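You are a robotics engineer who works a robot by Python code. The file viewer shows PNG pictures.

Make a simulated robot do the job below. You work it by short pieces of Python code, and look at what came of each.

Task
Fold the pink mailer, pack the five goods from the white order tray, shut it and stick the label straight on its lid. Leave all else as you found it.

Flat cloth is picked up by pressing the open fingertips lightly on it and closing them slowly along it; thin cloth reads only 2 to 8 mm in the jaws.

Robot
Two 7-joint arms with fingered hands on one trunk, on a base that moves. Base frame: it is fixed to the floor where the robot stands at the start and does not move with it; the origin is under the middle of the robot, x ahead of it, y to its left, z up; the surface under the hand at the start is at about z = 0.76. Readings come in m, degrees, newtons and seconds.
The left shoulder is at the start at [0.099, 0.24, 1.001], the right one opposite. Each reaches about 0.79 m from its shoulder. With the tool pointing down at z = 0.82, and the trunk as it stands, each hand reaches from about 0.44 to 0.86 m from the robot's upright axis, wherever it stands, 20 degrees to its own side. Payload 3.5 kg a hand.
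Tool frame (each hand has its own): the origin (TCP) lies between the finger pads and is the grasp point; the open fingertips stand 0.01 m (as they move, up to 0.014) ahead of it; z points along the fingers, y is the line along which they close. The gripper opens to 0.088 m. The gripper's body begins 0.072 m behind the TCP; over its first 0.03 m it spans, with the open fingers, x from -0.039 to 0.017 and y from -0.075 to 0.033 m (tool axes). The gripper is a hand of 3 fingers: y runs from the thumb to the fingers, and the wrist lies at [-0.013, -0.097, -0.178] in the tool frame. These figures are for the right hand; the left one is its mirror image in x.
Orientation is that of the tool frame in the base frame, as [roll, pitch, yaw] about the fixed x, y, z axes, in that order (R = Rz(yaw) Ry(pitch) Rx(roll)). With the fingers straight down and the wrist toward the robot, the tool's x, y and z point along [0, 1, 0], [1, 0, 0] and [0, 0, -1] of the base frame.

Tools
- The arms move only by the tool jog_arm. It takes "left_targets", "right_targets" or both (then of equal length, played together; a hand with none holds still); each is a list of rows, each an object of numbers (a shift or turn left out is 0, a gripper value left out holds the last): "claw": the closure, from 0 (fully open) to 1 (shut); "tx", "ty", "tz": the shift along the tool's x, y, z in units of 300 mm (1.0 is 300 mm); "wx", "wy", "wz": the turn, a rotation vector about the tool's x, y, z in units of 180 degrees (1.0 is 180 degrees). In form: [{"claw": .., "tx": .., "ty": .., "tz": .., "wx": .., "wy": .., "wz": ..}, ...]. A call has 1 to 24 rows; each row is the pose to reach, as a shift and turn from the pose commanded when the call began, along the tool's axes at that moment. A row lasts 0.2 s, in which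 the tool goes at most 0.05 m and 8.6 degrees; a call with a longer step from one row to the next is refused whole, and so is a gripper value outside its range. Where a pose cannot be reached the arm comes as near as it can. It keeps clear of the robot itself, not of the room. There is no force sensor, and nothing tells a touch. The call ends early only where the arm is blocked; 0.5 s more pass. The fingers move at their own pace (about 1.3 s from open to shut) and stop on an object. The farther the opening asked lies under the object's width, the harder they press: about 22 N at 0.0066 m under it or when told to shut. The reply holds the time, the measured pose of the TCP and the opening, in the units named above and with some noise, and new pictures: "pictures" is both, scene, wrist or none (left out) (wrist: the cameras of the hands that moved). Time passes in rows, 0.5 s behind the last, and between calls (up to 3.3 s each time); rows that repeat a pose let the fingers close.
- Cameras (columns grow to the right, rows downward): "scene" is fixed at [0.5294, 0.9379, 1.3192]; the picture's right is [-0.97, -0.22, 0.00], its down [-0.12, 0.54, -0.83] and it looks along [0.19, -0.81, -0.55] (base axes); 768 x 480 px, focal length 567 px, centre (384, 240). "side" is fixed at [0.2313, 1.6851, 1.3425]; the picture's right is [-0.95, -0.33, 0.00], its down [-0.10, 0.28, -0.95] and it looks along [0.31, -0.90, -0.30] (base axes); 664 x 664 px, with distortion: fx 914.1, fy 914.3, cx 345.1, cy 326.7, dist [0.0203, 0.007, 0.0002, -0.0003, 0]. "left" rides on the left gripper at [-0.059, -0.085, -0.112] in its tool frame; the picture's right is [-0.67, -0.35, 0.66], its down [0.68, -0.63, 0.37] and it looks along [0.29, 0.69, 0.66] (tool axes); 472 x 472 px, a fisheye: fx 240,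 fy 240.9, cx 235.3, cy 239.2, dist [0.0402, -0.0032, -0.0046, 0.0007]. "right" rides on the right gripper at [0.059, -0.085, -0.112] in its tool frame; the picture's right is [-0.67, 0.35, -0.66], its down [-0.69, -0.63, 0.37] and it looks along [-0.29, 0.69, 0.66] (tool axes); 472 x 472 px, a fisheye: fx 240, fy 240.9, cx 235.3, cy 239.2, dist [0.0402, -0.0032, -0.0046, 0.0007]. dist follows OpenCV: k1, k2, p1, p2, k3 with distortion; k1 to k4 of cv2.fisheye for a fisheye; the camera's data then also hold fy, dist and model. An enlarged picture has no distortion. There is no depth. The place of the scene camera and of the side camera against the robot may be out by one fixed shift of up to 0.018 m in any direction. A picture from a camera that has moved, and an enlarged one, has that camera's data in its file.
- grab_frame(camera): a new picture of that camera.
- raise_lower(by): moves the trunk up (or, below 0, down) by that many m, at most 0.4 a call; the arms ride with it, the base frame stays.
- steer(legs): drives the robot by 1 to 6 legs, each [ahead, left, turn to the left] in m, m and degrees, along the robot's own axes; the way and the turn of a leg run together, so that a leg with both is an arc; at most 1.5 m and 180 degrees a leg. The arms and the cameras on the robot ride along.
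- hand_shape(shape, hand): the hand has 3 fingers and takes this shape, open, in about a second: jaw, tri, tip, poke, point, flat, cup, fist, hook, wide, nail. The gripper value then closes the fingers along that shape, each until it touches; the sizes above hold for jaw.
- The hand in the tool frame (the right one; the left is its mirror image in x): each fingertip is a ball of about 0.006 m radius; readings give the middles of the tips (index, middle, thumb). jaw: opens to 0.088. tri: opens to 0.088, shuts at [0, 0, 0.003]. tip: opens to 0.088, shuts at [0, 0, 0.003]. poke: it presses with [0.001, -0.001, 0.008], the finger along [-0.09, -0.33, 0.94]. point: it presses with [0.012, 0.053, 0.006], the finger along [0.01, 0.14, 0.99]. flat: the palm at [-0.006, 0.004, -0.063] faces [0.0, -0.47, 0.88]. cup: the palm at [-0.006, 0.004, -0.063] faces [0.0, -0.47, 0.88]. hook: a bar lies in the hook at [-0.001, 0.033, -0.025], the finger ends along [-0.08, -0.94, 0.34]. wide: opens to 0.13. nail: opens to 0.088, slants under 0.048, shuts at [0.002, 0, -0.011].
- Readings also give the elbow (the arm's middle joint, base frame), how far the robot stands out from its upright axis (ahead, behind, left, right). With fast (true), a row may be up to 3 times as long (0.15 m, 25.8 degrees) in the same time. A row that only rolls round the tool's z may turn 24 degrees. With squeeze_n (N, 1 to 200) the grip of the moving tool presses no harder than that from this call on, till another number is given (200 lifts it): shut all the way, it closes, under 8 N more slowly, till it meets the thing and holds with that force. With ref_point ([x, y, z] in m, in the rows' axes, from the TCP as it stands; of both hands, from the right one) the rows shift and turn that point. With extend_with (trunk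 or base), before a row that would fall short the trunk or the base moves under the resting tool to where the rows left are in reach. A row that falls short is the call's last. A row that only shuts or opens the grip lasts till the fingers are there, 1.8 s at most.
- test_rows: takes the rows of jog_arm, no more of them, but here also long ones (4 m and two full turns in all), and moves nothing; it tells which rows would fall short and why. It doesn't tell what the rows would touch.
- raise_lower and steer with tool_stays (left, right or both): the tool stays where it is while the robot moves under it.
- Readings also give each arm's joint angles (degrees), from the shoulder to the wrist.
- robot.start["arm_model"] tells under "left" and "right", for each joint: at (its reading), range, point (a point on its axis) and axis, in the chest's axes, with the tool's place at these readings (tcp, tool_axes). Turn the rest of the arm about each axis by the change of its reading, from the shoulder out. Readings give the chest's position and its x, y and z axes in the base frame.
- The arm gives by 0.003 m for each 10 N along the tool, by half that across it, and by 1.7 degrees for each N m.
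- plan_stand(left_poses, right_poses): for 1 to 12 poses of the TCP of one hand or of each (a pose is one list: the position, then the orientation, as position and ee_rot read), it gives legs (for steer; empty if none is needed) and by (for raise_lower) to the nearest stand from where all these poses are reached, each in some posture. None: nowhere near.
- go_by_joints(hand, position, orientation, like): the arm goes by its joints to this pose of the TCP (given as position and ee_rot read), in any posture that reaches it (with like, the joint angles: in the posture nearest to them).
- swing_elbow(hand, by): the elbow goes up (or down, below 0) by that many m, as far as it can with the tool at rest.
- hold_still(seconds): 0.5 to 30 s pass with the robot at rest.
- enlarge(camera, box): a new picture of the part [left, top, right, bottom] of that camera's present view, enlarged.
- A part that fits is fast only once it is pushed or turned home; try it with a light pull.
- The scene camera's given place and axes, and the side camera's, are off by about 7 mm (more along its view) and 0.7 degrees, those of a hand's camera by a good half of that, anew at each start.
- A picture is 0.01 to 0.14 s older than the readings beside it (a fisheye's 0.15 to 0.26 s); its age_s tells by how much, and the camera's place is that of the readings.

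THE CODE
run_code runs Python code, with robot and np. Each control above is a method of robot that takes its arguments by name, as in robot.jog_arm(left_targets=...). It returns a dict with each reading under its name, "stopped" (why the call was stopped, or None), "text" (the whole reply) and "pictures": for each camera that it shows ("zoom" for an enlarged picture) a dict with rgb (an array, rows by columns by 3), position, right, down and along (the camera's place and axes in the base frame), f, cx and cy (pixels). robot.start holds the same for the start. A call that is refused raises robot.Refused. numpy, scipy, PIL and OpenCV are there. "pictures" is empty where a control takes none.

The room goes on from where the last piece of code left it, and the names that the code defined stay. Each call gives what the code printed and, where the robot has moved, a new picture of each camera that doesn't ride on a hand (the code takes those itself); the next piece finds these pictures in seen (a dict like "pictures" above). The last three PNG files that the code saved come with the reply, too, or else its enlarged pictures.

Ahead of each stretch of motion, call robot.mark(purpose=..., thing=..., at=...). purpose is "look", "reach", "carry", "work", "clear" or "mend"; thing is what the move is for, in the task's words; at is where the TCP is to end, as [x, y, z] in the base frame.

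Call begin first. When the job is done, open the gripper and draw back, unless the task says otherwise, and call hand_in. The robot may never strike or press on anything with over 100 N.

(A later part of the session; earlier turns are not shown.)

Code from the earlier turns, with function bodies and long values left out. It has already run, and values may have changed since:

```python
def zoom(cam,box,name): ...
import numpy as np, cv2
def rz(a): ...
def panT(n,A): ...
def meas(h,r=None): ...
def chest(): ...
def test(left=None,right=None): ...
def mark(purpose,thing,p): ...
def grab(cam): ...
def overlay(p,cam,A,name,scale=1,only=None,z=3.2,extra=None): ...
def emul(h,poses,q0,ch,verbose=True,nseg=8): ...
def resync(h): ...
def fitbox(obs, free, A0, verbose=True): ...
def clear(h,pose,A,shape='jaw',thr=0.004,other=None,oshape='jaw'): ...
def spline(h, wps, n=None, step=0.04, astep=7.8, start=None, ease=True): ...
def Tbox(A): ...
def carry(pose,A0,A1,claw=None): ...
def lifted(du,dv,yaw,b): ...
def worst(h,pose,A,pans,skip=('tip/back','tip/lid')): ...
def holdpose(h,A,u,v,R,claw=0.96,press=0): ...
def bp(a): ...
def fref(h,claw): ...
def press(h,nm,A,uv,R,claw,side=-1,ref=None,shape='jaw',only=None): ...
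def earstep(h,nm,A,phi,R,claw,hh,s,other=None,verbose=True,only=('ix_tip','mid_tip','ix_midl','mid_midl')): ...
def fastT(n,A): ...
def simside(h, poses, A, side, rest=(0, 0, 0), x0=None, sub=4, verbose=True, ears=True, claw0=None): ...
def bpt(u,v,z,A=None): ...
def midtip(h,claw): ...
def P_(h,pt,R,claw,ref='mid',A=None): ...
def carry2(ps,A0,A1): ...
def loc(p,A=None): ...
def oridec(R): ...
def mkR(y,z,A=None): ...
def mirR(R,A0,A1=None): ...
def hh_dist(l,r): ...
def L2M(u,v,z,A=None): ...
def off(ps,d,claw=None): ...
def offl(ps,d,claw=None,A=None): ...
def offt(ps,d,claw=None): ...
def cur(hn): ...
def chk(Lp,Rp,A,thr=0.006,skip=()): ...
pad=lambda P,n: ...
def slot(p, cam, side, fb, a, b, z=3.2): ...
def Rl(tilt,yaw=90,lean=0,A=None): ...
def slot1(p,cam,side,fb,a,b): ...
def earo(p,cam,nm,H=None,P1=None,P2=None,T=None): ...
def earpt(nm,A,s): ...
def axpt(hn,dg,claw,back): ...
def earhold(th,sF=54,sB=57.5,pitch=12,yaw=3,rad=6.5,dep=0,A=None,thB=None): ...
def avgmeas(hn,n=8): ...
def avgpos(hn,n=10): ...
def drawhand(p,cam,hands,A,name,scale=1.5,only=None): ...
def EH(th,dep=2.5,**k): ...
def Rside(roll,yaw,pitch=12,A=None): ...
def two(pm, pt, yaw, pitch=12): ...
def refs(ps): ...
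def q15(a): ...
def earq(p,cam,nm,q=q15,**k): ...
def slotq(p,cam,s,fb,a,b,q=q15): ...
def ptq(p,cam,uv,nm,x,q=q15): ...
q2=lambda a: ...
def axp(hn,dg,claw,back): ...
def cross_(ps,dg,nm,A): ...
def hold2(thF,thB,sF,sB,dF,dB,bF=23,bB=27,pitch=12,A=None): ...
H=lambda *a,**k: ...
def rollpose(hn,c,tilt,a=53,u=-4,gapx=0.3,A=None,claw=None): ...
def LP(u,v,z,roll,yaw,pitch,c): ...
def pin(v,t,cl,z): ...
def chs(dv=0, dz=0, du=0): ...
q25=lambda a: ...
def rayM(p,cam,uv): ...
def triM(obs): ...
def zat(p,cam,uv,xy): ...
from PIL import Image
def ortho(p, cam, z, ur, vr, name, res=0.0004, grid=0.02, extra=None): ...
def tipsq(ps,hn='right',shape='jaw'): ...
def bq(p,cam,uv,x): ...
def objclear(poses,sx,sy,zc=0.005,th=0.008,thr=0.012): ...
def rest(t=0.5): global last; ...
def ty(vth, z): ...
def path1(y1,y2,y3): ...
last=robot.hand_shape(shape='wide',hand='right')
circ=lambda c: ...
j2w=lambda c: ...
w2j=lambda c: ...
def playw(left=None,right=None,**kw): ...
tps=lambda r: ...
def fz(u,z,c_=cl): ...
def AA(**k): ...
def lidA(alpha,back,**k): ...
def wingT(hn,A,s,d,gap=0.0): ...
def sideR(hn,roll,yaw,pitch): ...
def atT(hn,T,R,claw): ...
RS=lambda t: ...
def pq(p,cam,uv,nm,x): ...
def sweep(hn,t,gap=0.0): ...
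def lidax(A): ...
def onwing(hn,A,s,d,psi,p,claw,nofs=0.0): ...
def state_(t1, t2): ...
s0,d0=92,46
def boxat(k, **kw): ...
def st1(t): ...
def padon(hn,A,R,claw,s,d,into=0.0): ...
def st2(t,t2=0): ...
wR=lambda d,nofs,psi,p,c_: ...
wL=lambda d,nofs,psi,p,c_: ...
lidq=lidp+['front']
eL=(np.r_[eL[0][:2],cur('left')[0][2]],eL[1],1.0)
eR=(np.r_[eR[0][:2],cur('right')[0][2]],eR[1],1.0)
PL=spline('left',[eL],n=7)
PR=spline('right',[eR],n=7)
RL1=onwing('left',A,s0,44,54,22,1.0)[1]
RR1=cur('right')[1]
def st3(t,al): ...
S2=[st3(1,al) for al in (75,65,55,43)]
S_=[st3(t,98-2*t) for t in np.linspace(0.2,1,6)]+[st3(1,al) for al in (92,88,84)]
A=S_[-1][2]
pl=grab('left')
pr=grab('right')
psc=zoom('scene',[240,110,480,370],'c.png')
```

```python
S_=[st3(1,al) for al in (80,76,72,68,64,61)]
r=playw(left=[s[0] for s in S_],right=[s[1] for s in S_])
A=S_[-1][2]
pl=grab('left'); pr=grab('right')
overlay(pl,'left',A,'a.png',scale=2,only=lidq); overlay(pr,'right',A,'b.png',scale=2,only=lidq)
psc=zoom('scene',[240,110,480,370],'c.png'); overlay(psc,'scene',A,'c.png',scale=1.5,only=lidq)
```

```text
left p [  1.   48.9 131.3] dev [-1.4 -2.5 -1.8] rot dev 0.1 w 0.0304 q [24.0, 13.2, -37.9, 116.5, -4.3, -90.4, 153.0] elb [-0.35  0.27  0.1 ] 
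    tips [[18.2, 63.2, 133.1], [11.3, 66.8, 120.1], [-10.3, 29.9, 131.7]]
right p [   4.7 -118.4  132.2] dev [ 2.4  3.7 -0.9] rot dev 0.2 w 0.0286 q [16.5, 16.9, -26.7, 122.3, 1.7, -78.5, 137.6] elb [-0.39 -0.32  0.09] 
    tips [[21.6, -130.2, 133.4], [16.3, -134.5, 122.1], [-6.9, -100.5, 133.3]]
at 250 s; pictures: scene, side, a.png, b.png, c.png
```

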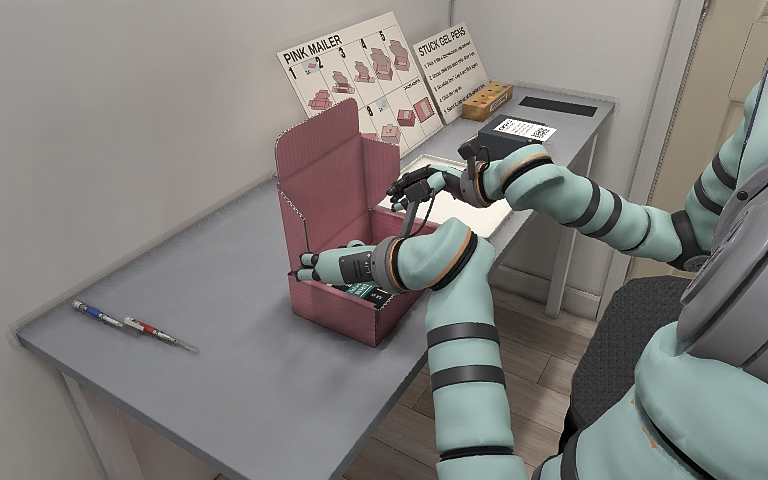

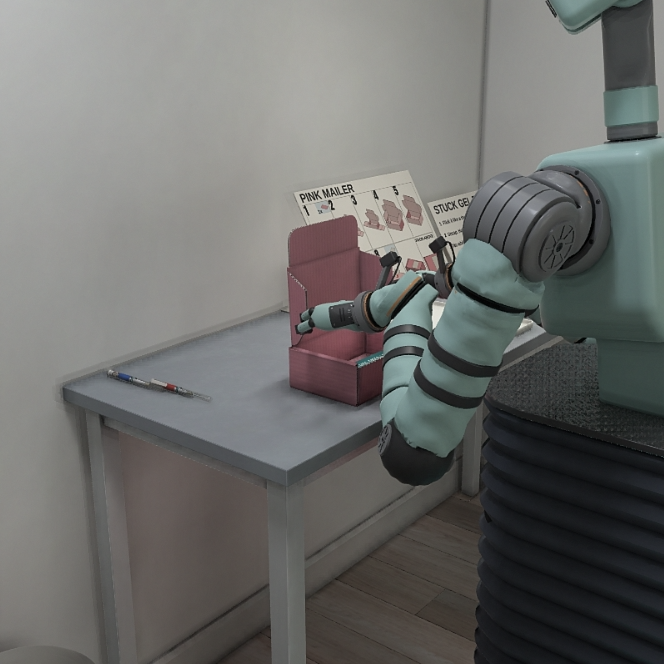

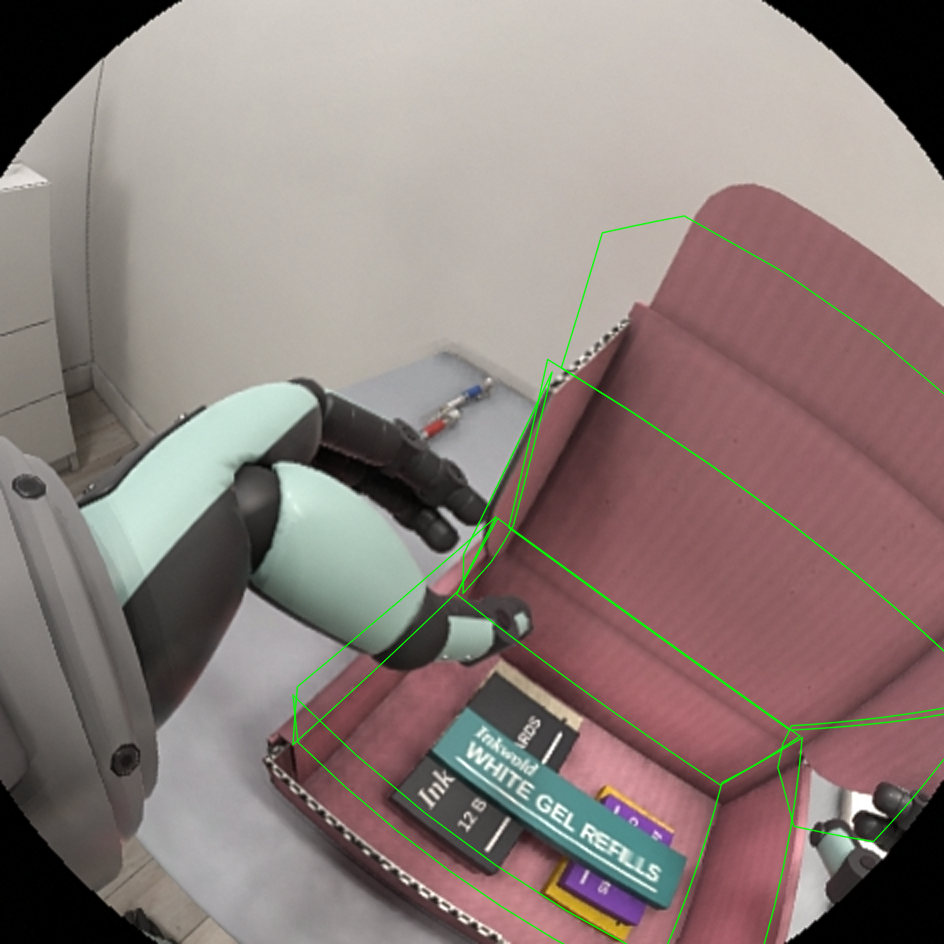

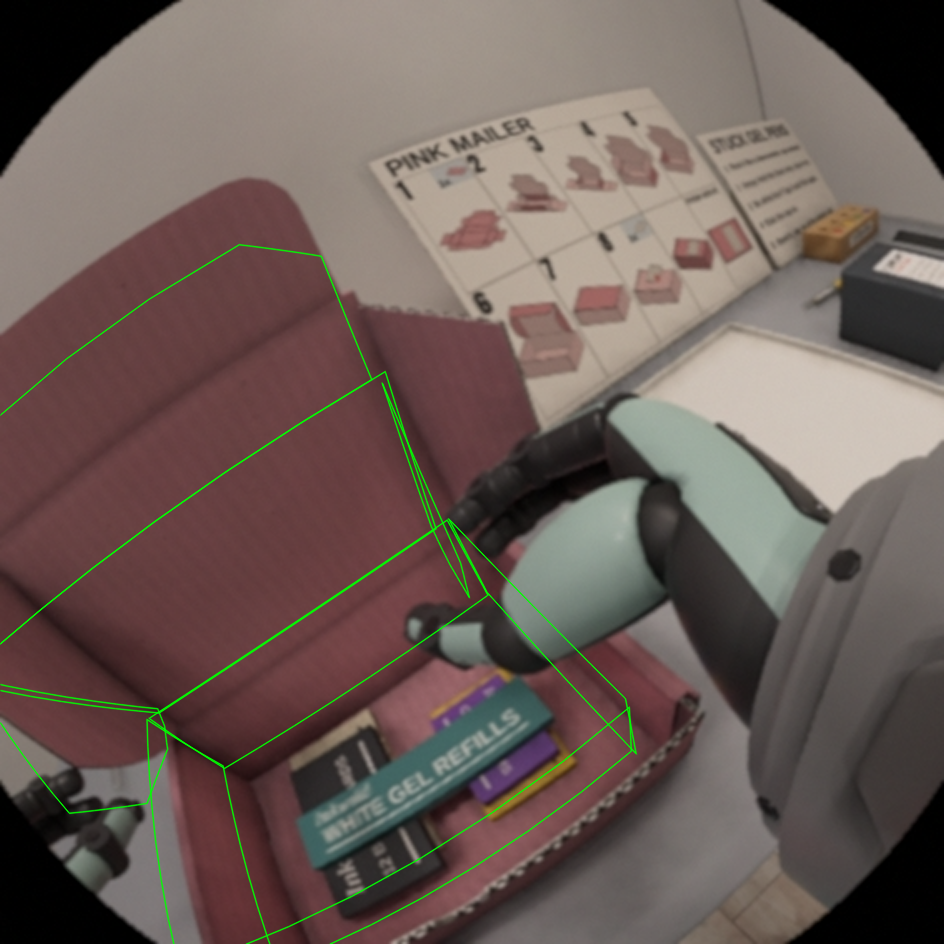

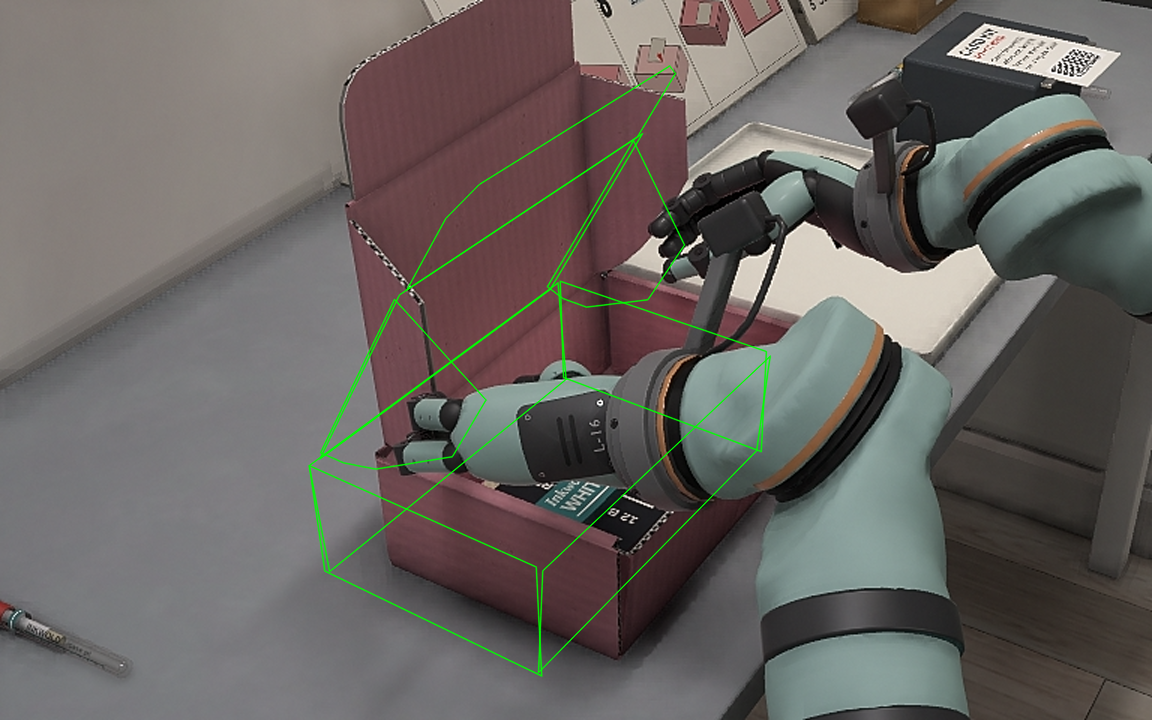

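```python
def sq(p,uv,nm,x,cam='scene'): return [(p,cam,np.array(q15(uv)),nm,x)]
obs=pq(pl,'left',(552,388),'wingL',(247.5,159,1.6))+pq(pl,'left',(637,303),'lid',(275.5,100,3.2))+pq(pl,'left',(268,760),'front',(-138.5,108,1.6))\
 +pq(pr,'right',(503,323),'wingR',(247.5,-159,1.6))+pq(pr,'right',(352,293),'lid',(275.5,-100,3.2))+pq(pr,'right',(701,708),'front',(-138.5,-108,1.6))\
 +sq(psc,(391,564),'base',(71,112,0))+sq(psc,(618,658),'base',(-71,112,0))+sq(psc,(422,301),'wingL',(247.5,159,1.6))+sq(psc,(349,206),'lid',(275.5,100,1.6))+sq(psc,(686,99),'wingR',(247.5,-159,1.6))+sq(psc,(578,64),'lid',(275.5,-100,1.6))
B3=fitbox(obs,['du','dv','yaw','lid','wingR','wingL','front'],lidA(92,85,du=-5,dv=-60,yaw=2,wingL=80,wingR=50))
overlay(pl,'left',B3,'a.png',scale=2,only=lidq); overlay(pr,'right',B3,'b.png',scale=2,only=lidq); overlay(psc,'scene',B3,'c.png',scale=1.5,only=lidq)
def tipsin(hn,nm,A):
    Rw,tw=panT(nm,A); p_,R_=meas(hn); o={'wingL':[139,100,1.6],'wingR':[139,-100,1.6],'tuck':[275.5,0,1.6],'lid':[139,0,1.6]}.get(nm,[0,0,0])
    return [np.round(((p_+R_@np.array(t_))*1000-tw)@Rw-o,1).tolist() for t_ in last[hn+'_fingertips']]
print(tipsin('left','wingL',B3),tipsin('right','wingR',B3))
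```

```text
{'du': -1.9, 'dv': -53.3, 'yaw': 1.4, 'front': 91.7, 'eFL': 90, 'eFR': 90, 'back': 85, 'dz': 0, 'pitch': 0, 'lid': 0.4, 'eBL': 90, 'wingR': 56.6, 'wingL': 79.3, 'eBR': 90, 'sideR': 90, 'spineR': 90, 'rollR': 90, 'sideL': 90, 'spineL': 90, 'rollL': 90, 'tuck': 1} [ -2.5   2.7   9.5   8.8   8.1   8.2   2.9  -3.1   3.7  -2.9   1.9  -1.7  -4.3   9.4  -5.1  15.2   1.7   2.1 -10.    6.3  -1.7   7.1  -2.2   4.2]
[[58.3, 59.9, -4.9], [44.8, 66.2, -7.6], [54.6, 82.5, 32.5]] [[58.5, -37.1, 51.4], [46.8, -43.1, 50.5], [56.1, -43.5, 92.0]]
at 250 s; pictures: a.png, b.png, c.png
```

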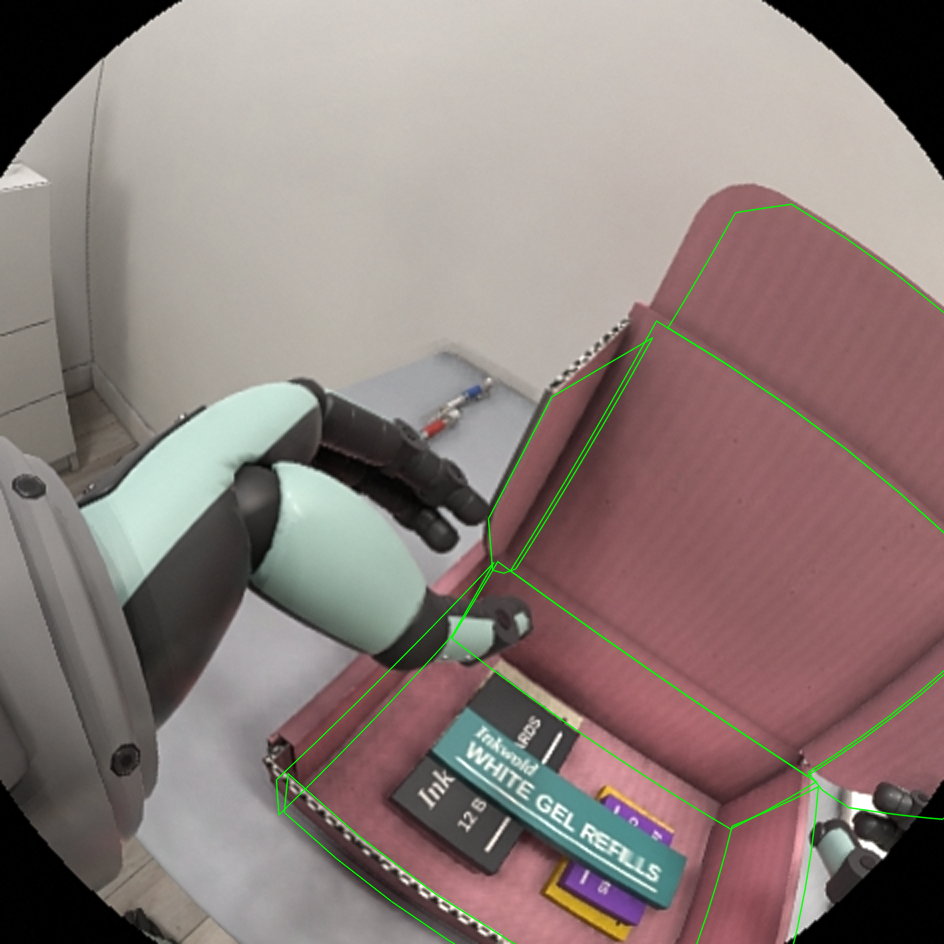

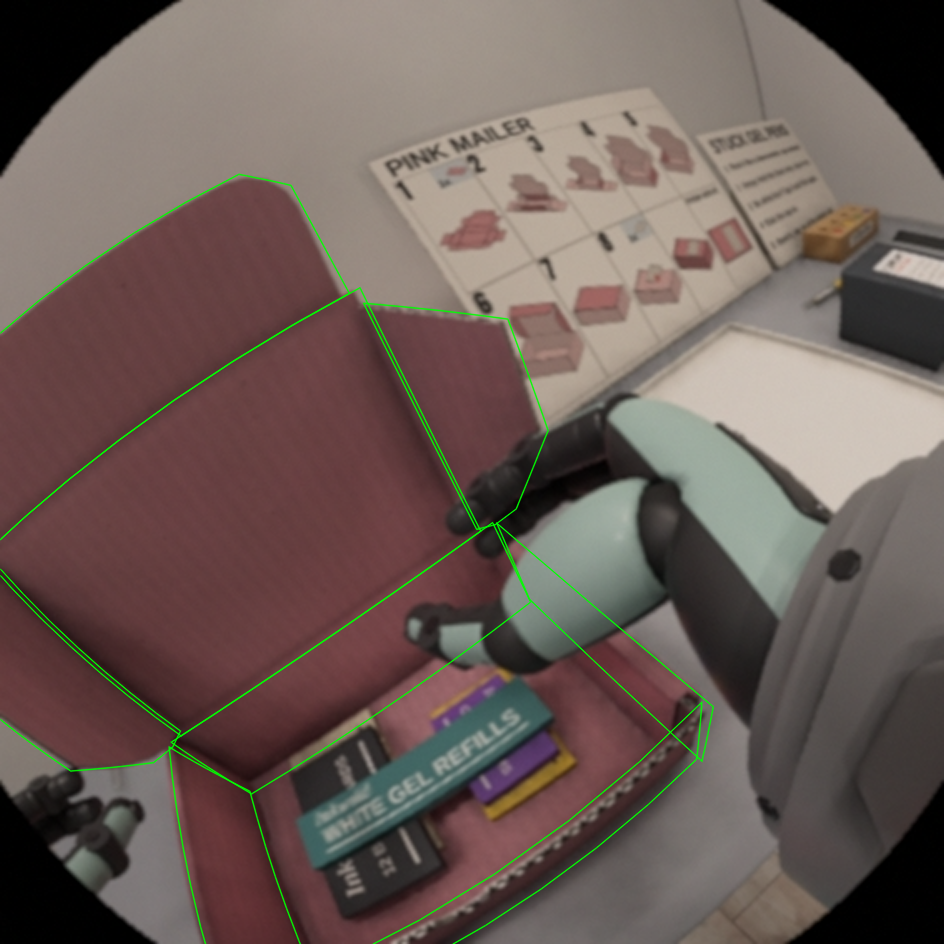

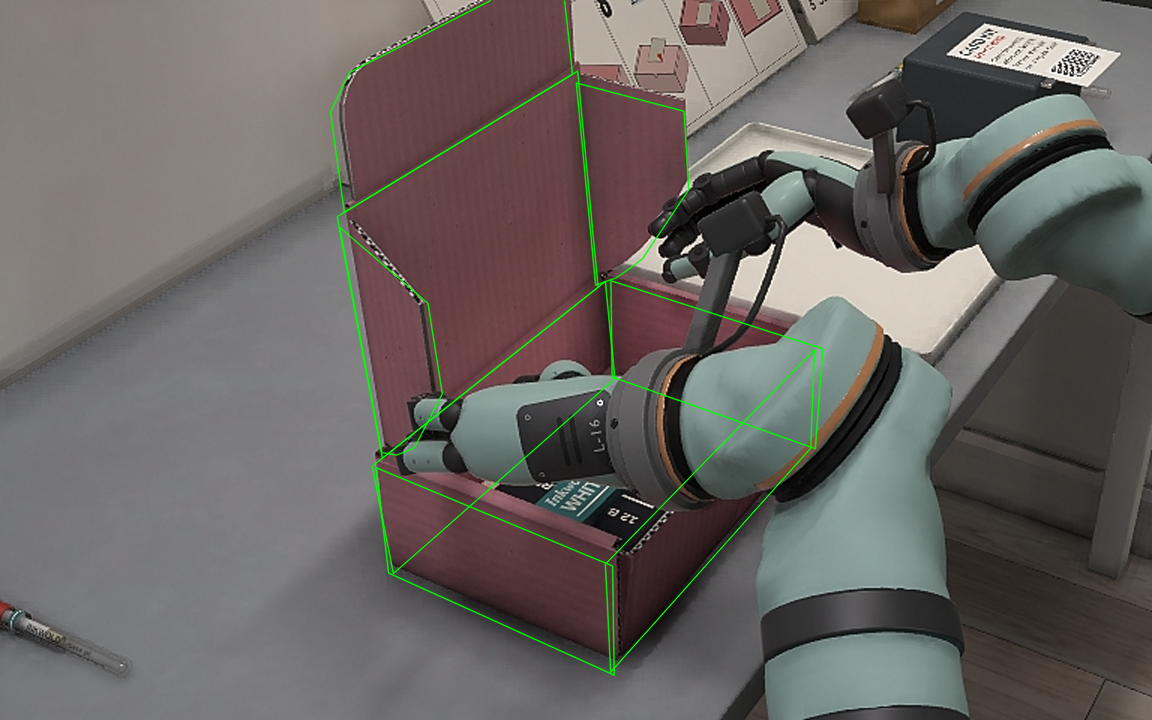

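```python
rest(0.5)
zs=zoom('side',[260,200,440,420],'a.png'); psc=zoom('scene',[240,90,480,370],'c.png'); pl=grab('left'); pr=grab('right')
Image.fromarray(zs['rgb']).resize((996,996),Image.BICUBIC).save('a.png'); Image.fromarray(psc['rgb']).resize((1152,720),Image.BICUBIC).save('c.png')
Image.fromarray(pl['rgb']).resize((944,944),Image.BICUBIC).save('b.png')
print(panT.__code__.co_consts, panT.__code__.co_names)
```

```text
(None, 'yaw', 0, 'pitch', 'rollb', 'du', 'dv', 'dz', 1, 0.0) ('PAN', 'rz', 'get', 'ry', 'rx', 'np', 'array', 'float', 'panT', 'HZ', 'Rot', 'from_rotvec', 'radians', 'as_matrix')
at 251 s; pictures: scene, side, a.png, c.png, b.png
```

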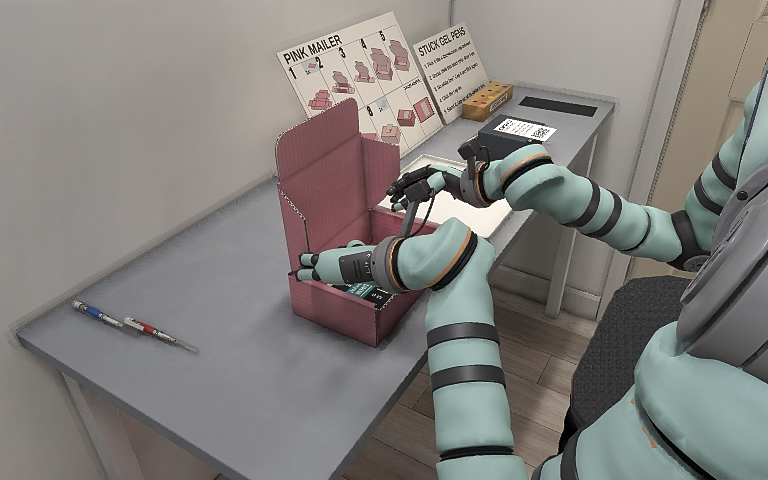

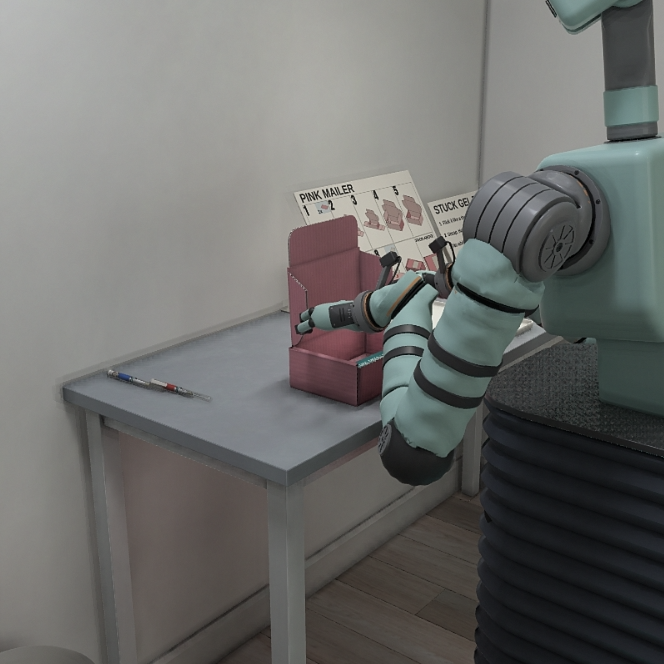

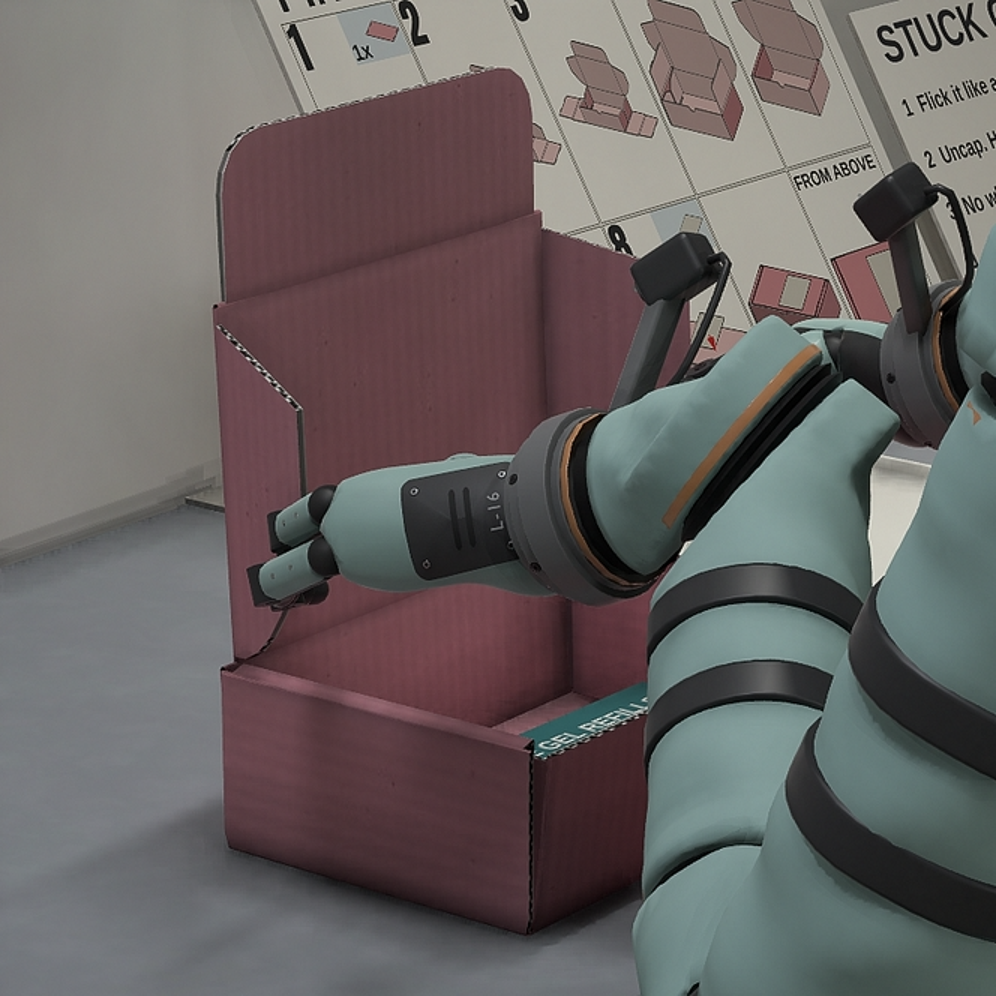

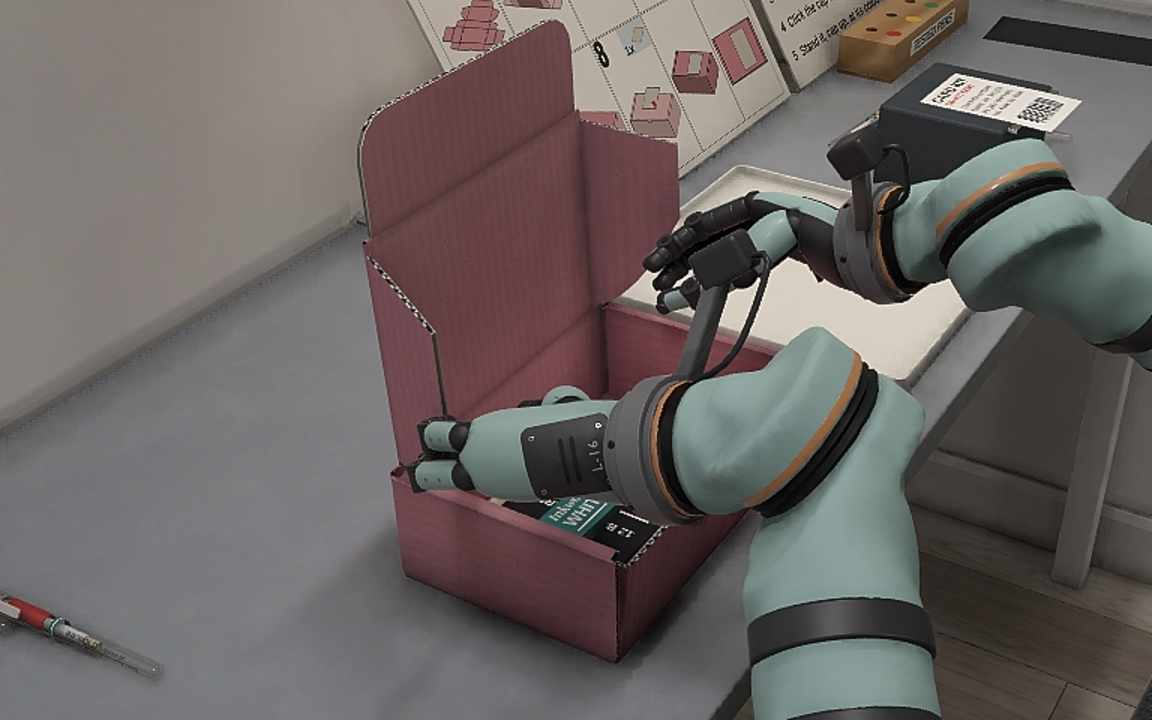

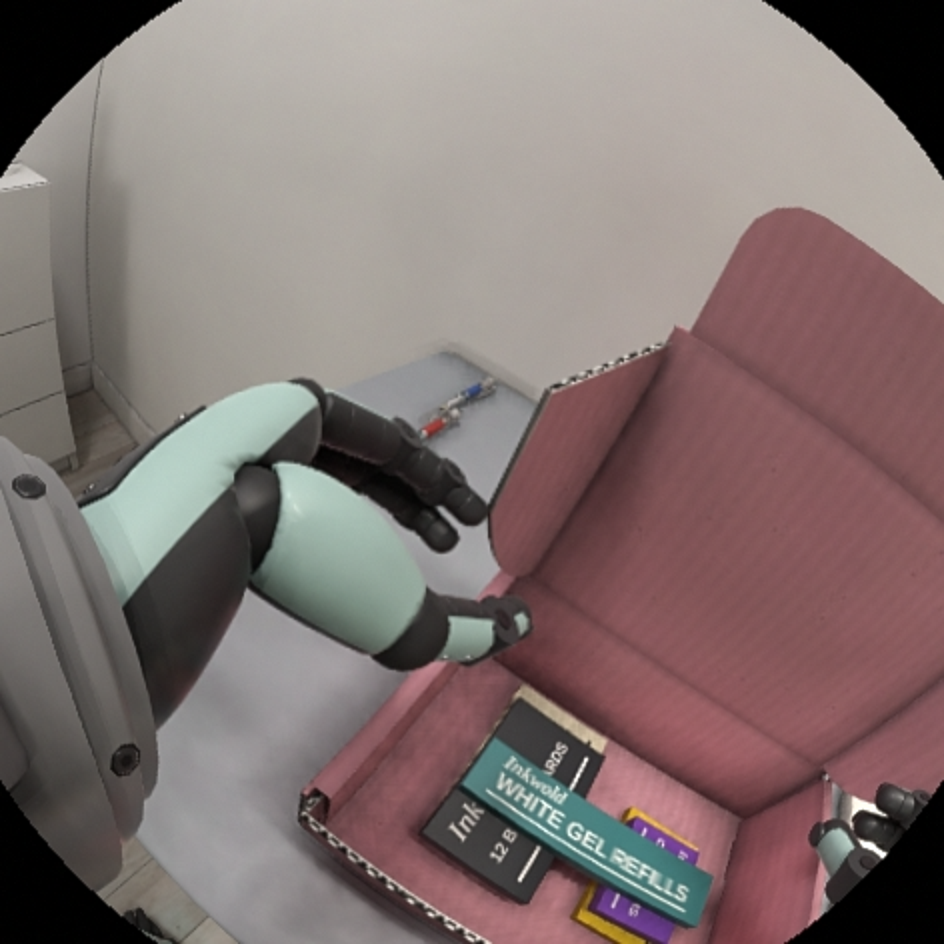

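```python
obs=pq(pl,'left',(549,391),'wingL',(247.5,159,1.6))+pq(pl,'left',(676,326),'lid',(275.5,100,3.2))+pq(pl,'left',(303,822),'front',(-138.5,108,1.6))\
 +sq(psc,(406,576),'base',(71,112,0))+sq(psc,(616,661),'base',(-71,112,0))+sq(psc,(434,333),'wingL',(247.5,159,1.6))+sq(psc,(367,241),'lid',(275.5,100,1.6))+sq(psc,(678,144),'wingR',(247.5,-159,1.6))+sq(psc,(579,112),'lid',(275.5,-100,1.6))\
 +sq(zs,(228,847),'base',(71,112,0),'side')+sq(zs,(528,934),'base',(-71,112,0),'side')+sq(zs,(300,409),'wingL',(247.5,159,1.6),'side')+sq(zs,(216,306),'lid',(275.5,100,1.6),'side')+sq(zs,(540,211),'lid',(275.5,-100,1.6),'side')
B3=fitbox(obs,['du','dv','yaw','lid','wingR','wingL','front'],lidA(92,85,du=-5,dv=-60,yaw=2,wingL=80,wingR=50))
overlay(pl,'left',B3,'a.png',scale=2,only=lidq); overlay(pr,'right',B3,'b.png',scale=2,only=lidq); overlay(psc,'scene',B3,'c.png',scale=1.5,only=lidq)
print(tipsin('left','wingL',B3),tipsin('right','wingR',B3))
```

```text
{'du': 4.7, 'dv': -65.8, 'yaw': 2.8, 'front': 82.7, 'eFL': 90, 'eFR': 90, 'back': 85, 'dz': 0, 'pitch': 0, 'lid': 2.2, 'eBL': 90, 'wingR': 53.9, 'wingL': 68.5, 'eBR': 90, 'sideR': 90, 'spineR': 90, 'rollR': 90, 'sideL': 90, 'spineL': 90, 'rollL': 90, 'tuck': 1} [ 1.3  3.8  2.1  4.5 -0.3 -0.3 -0.2 -0.5  0.6  2.3 -0.7  0.7 -0.7  1.2 -1.   0.3 -0.4 -2.2 -0.2  1.3  0.5  2.9 -2.   2.2 -0.1  1.4 -0.5  0.6]
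[[60.7, 66.2, -3.4], [46.8, 72.5, -5.7], [57.3, 81.7, 36.3]] [[60.7, -33.5, 66.2], [48.5, -38.7, 66.4], [58.6, -35.9, 107.6]]
at 251 s; pictures: a.png, b.png, c.png
```

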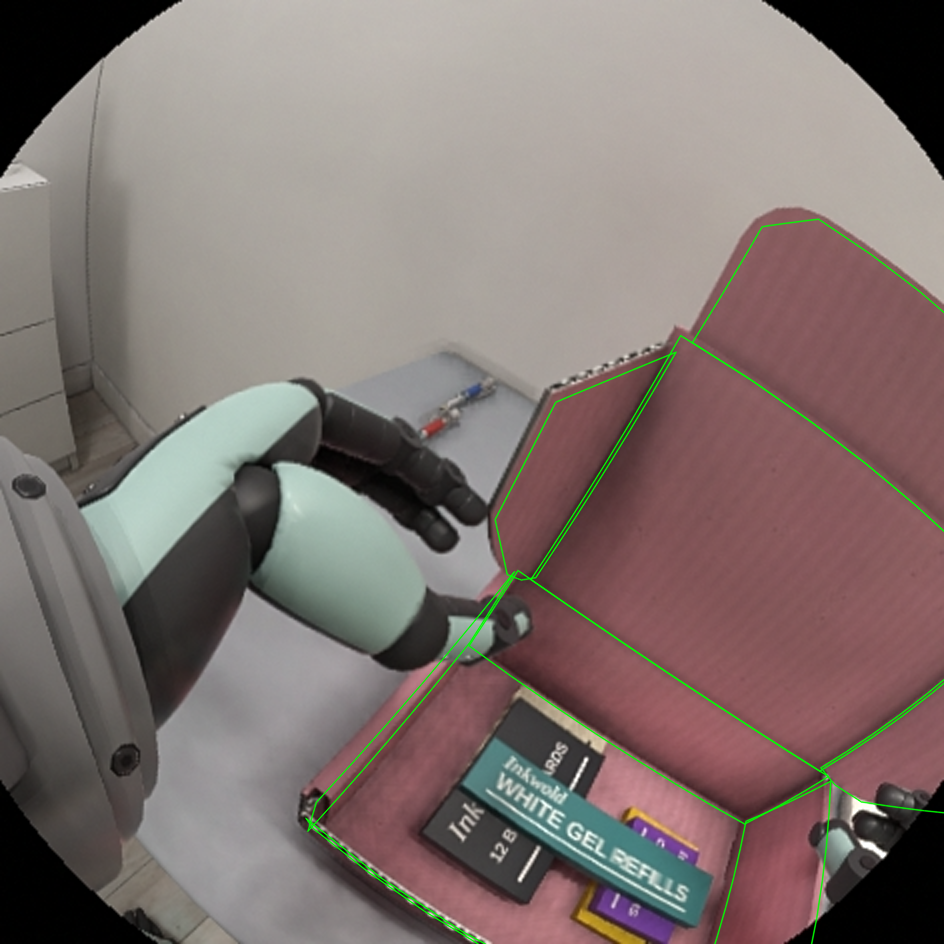

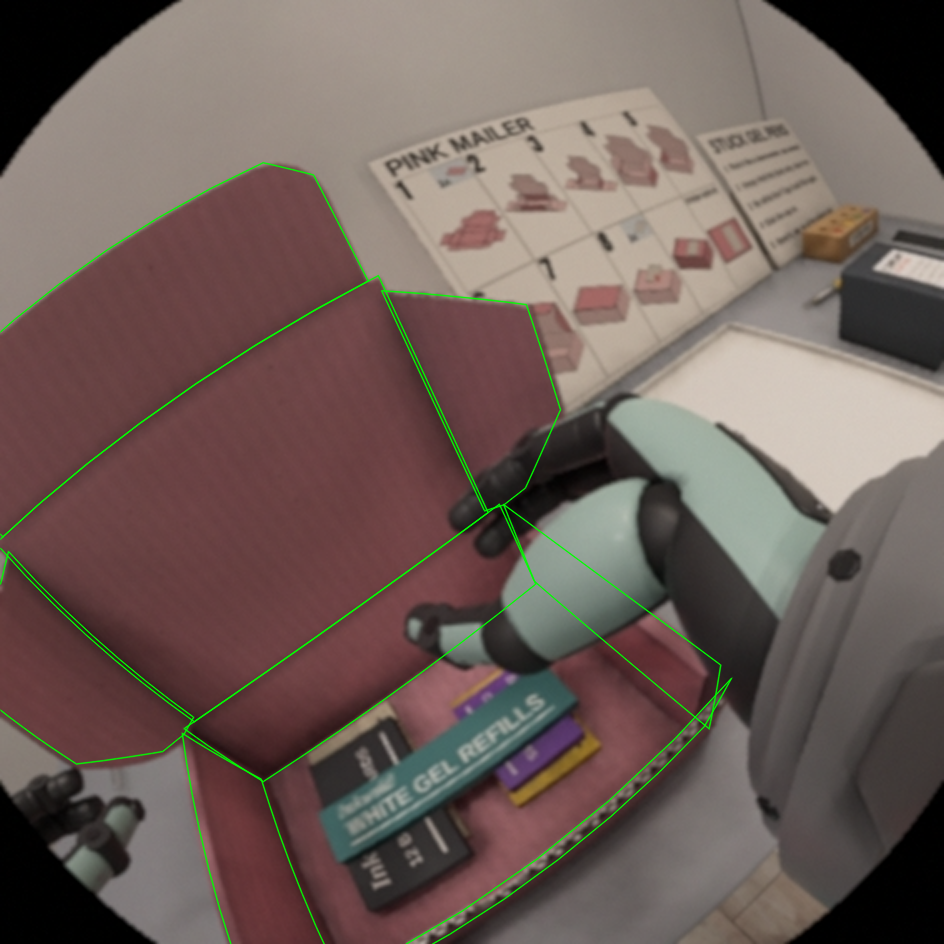

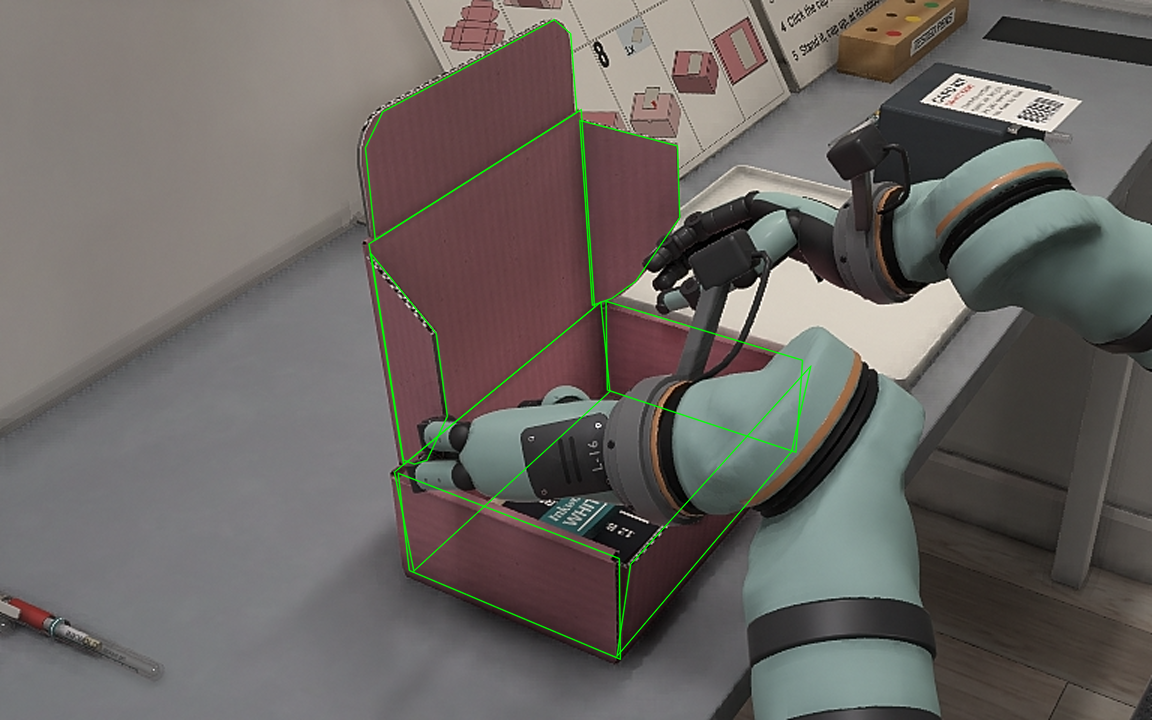

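```python
B=dict(B3); B0=dict(B); resync('left'); resync('right'); ch=chest(); qR=np.array(last['right_joint angles']); qL=np.array(last['left_joint angles'])
l0,r0=cur('left'),cur('right'); RL1=l0[1]; sR,dR=95,46
def st4(t,al):
    t2=(92.8-al)/50
    A=lidA(al,np.interp(t2,[0,0.3,1],[85,87.5,87.5]),du=B0['du']-2*t2,wingL=66+35*t,wingR=54+41*t)
    return padon('left',A,RL1,0.66,91,41),onwing('right',A,sR,dR,54+18*t,40+12*t2,1.0),A
S_=[st4(t,92.8) for t in np.linspace(0,1,4)]+[st4(1,al) for al in (82,70,58,50,43)]
chk([s[0] for s in S_],[s[1] for s in S_],[s[2] for s in S_],thr=0.014)
print([hh_dist(s[0],s[1]) for s in S_])
gL=padon('left',st4(0,92.8)[2],RL1,0.66,91,41,into=-0.005); gR=st4(0,92.8)[1]
nL=panT('wingL',B0)[0][:,2]*-1
GL=spline('left',[(l0[0]+nL*0.008+[-0.002,0,0.008],RL1,0.66),(gL[0]+nL*0.003+[-0.012,0.004,-0.006],RL1,0.66),gL],n=7)
wR=lambda d,nofs,psi,p,c_,s=sR: onwing('right',B0,s,d,psi,p,c_,nofs)
GR=spline('right',[offl(r0,(-10,-25,16),0.64),wR(80,-8,54,36,0.6,104),wR(64,0,54,40,0.6,106),(gR[0],gR[1],0.62)],step=0.025)
n=max(len(GL),len(GR)); GL=pad(GL,n); GR=pad(GR,n)
chk(GL,GR,B0,thr=0.012)
emul('right',GR[2::3]+[s[1] for s in S_],qR,ch)
t=test(left=GL[1::2]+[s[0] for s in S_],right=GR[1::2]+[s[1] for s in S_])
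```

```text
0 L [ 33 109 167] wingL:ix_tip 0 | R [  42 -128  170] wingR:ix_tip -2 | 
1 L [ 28 102 168] wingL:ix_tip 0 | R [  37 -118  170] wingR:ix_tip -3 | 
2 L [ 26  95 168] wingL:ix_tip 0 | R [  34 -108  170] wingR:ix_tip -3 | 
3 L [ 24  87 168] wingL:ix_tip 0 | R [ 33 -97 170] wingR:ix_tip -4 | 
4 L [  5  87 159] wingL:ix_tip 0 | R [ 13 -96 161] wingR:ix_tip -4 | 
5 L [-12  87 146] wingL:ix_tip 0 | R [ -5 -96 146] wingR:ix_tip -4 | 
6 L [-25  87 130] wingL:ix_tip 0 | R [-19 -96 129] wingR:ix_tip -4 | 
7 L [-32  87 118] wingL:ix_tip 0 | R [-26 -96 115] wingR:ix_tip -4 | 
8 L [-36  87 106] wingL:ix_tip 0 | R [-31 -96 103] wingR:ix_tip -4 | 
[(135, 'cam', 'cam'), (110, 'cam', 'cam'), (85, 'cam', 'cam'), (55, 'cam', 'wrist'), (52, 'cam', 'cam'), (47, 'cam', 'cam'), (51, 'cam', 'cam'), (57, 'cam', 'cam'), (65, 'cam', 'cam')]
0 L [  2 121 137] wingL:ix_tip 7 | R [-12 -72 145]  | 
1 L [  4 122 142] wingL:ix_tip 7 | R [-12 -95 157]  | 
2 L [  9 122 149] wingL:ix_tip 6 | R [  -5 -121  170]  | 
3 L [ 15 122 155] wingL:ix_tip 7 | R [   5 -140  179]  | 
4 L [ 22 121 160] wingL:ix_tip 9 | R [  25 -140  181]  | 
5 L [ 28 119 164] wingL:ix_tip 9 | R [  42 -128  170]  | 
6 L [ 35 114 167] wingL:ix_tip 7 | R [  42 -128  170]  | 
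     [ 0.005 -0.187  0.17 ] err 0.000 marg 16 [ 17.  11.  -9. 128.  19. -89. 117.] elbow [-0.39 -0.3   0.09]
     [ 0.053 -0.192  0.17 ] err 0.000 marg 17 [ 28.  11.  -7. 117.  24. -98. 115.] elbow [-0.32 -0.29  0.11]
     [ 0.053 -0.192  0.17 ] err 0.000 marg 27 [ 28.  12.  -7. 117.  24. -98. 115.] elbow [-0.32 -0.29  0.11]
     [ 0.047 -0.182  0.17 ] err 0.000 marg 26 [  28.    7.   -9.  118.   16. -103.  120.] elbow [-0.33 -0.27  0.1 ]
     [ 0.044 -0.172  0.17 ] err 0.000 marg 25 [  29.    2.  -11.  117.    8. -106.  125.] elbow [-0.33 -0.24  0.1 ]
     [ 0.043 -0.161  0.17 ] err 0.000 marg 21 [  30.   -2.  -14.  114.    1. -110.  131.] elbow [-0.32 -0.22  0.1 ]
     [ 0.022 -0.161  0.161] err 0.000 marg 22 [ 22.   0. -19. 118. -10. -97. 132.] elbow [-0.37 -0.23  0.09]
     [ 0.004 -0.162  0.146] err 0.000 marg 23 [ 12.   1. -23. 119. -27. -80. 136.] elbow [-0.42 -0.24  0.08]
     [-0.011 -0.163  0.129] err 0.000 marg 21 [  4.  -2. -23. 115. -48. -62. 143.] elbow [-0.46 -0.23  0.07]
     [-0.018 -0.163  0.115] err 0.000 marg 17 [ -1.  -6. -21. 111. -67. -49. 153.] elbow [-0.49 -0.21  0.08]
     [-0.023 -0.163  0.103] err 0.000 marg 4 [ -4. -10. -18. 106. -88. -41. 168.] elbow [-0.5  -0.19  0.08]
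every row is in reach
left fingertips at the last pose, as now bent (base frame): [[0.703, 0.36, 0.869], [0.699, 0.365, 0.855], [0.666, 0.338, 0.867]]
right fingertips at the last pose, as now bent (base frame): [[0.629, 0.157, 0.874], [0.628, 0.154, 0.86], [0.632, 0.197, 0.859]]
at 251 s; pictures: scene, side
```

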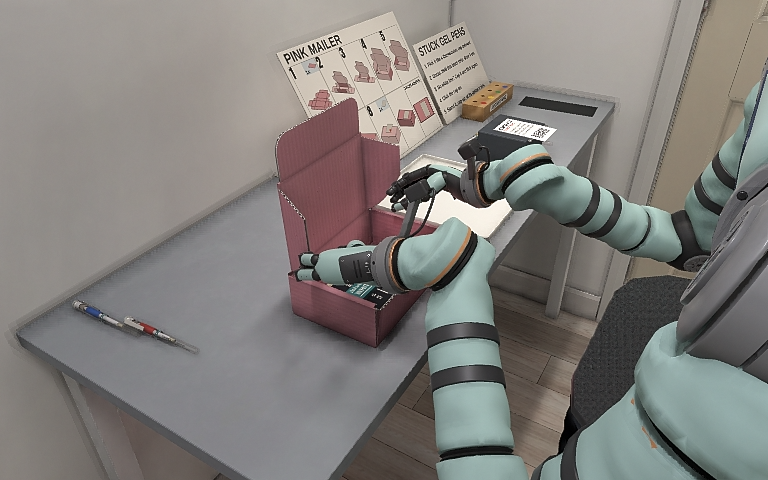

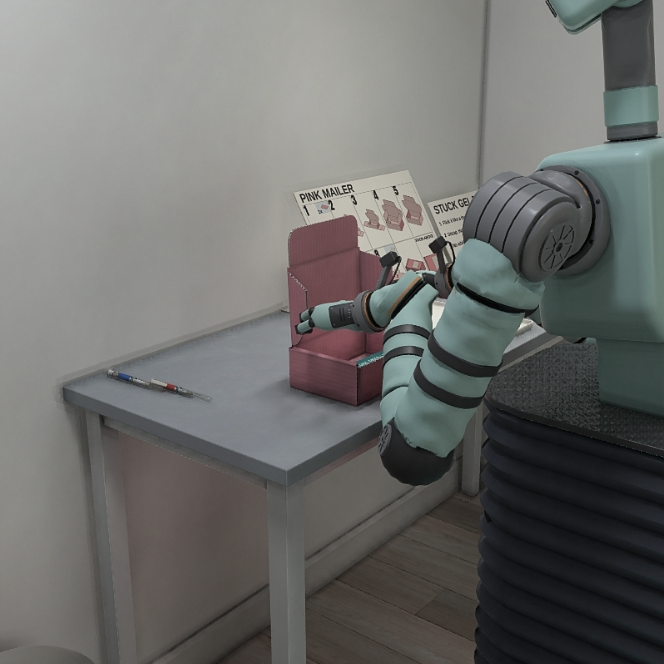

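```python
def st4(t,al):
    t2=(92.8-al)/50
    A=lidA(al,np.interp(t2,[0,0.3,1],[85,87.5,87.5]),du=B0['du']-2*t2,wingL=66+35*t,wingR=54+41*t)
    return padon('left',A,RL1,0.66,91,41),onwing('right',A,sR,dR,54+18*t,34+28*t2,1.0),A
S_=[st4(1,al) for al in (92,70,58,50,43)]
chk([s[0] for s in S_],[s[1] for s in S_],[s[2] for s in S_],thr=0.025,skip=('wingL','wingR')); print([hh_dist(s[0],s[1])[0] for s in S_])
gR=st4(0,92.8)[1]
GR=spline('right',[offl(r0,(-10,-25,14),0.64),wR(80,-8,54,31,0.6,100),wR(64,0,54,34,0.6,103),(gR[0],gR[1],0.62)],step=0.025)
GR=pad(GR,8); GL=pad(GL,8)
mark('mend','mailer lid wings: regrip',gR[0])
r=playw(left=GL,right=GR)
pl=grab('left'); pr=grab('right')
overlay(pl,'left',B0,'a.png',scale=2,only=lidq); overlay(pr,'right',B0,'b.png',scale=2,only=lidq)
print(tipsin('left','wingL',B0),tipsin('right','wingR',B0))
```

```text
0 L [ 23  87 167]  | R [ 32 -97 169]  | 
1 L [-12  87 146]  | R [ -5 -96 146]  | 
2 L [-25  87 130]  | R [-19 -96 129]  | 
3 L [-32  87 118]  | R [-26 -96 116]  | 
4 L [-36  87 106] eFL:mid_tip 22 sideL:mid_tip 18 spineL:mid_tip 16 rollL:mid_tip 18 | R [-30 -96 104] eFR:mid_tip 21 sideR:mid_tip 19 spineR:mid_tip 17 rollR:mid_tip 18 | 
[60, 46, 44, 45, 46]
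left p [ 35.1  51.4 167.1] dev [ 1.5  1.8 -0.1] rot dev 0.3 w 0.0317 q [29.9, 10.8, -32.2, 114.7, 1.7, -92.9, 148.2] elb [-0.32  0.26  0.11] 
    tips [[51.2, 66.0, 168.4], [45.6, 69.7, 156.8], [23.8, 32.5, 167.6]]
right p [  51.3 -192.   170.6] dev [-1.7 -0.3  1. ] rot dev 0.4 w 0.0339 q [26.5, 25.4, -15.4, 119.7, 24.8, -90.1, 129.3] elb [-0.33 -0.36  0.13] 
    tips [[69.1, -206.1, 171.8], [63.0, -210.1, 161.3], [38.6, -172.6, 170.2]]
[[96.8, 36.7, -17.1], [85.0, 42.7, -19.0], [94.6, 51.9, 23.4]] [[100.4, -44.4, -21.1], [89.6, -51.3, -20.8], [97.5, -47.1, 24.0]]
at 252 s; pictures: scene, side, a.png, b.png
```

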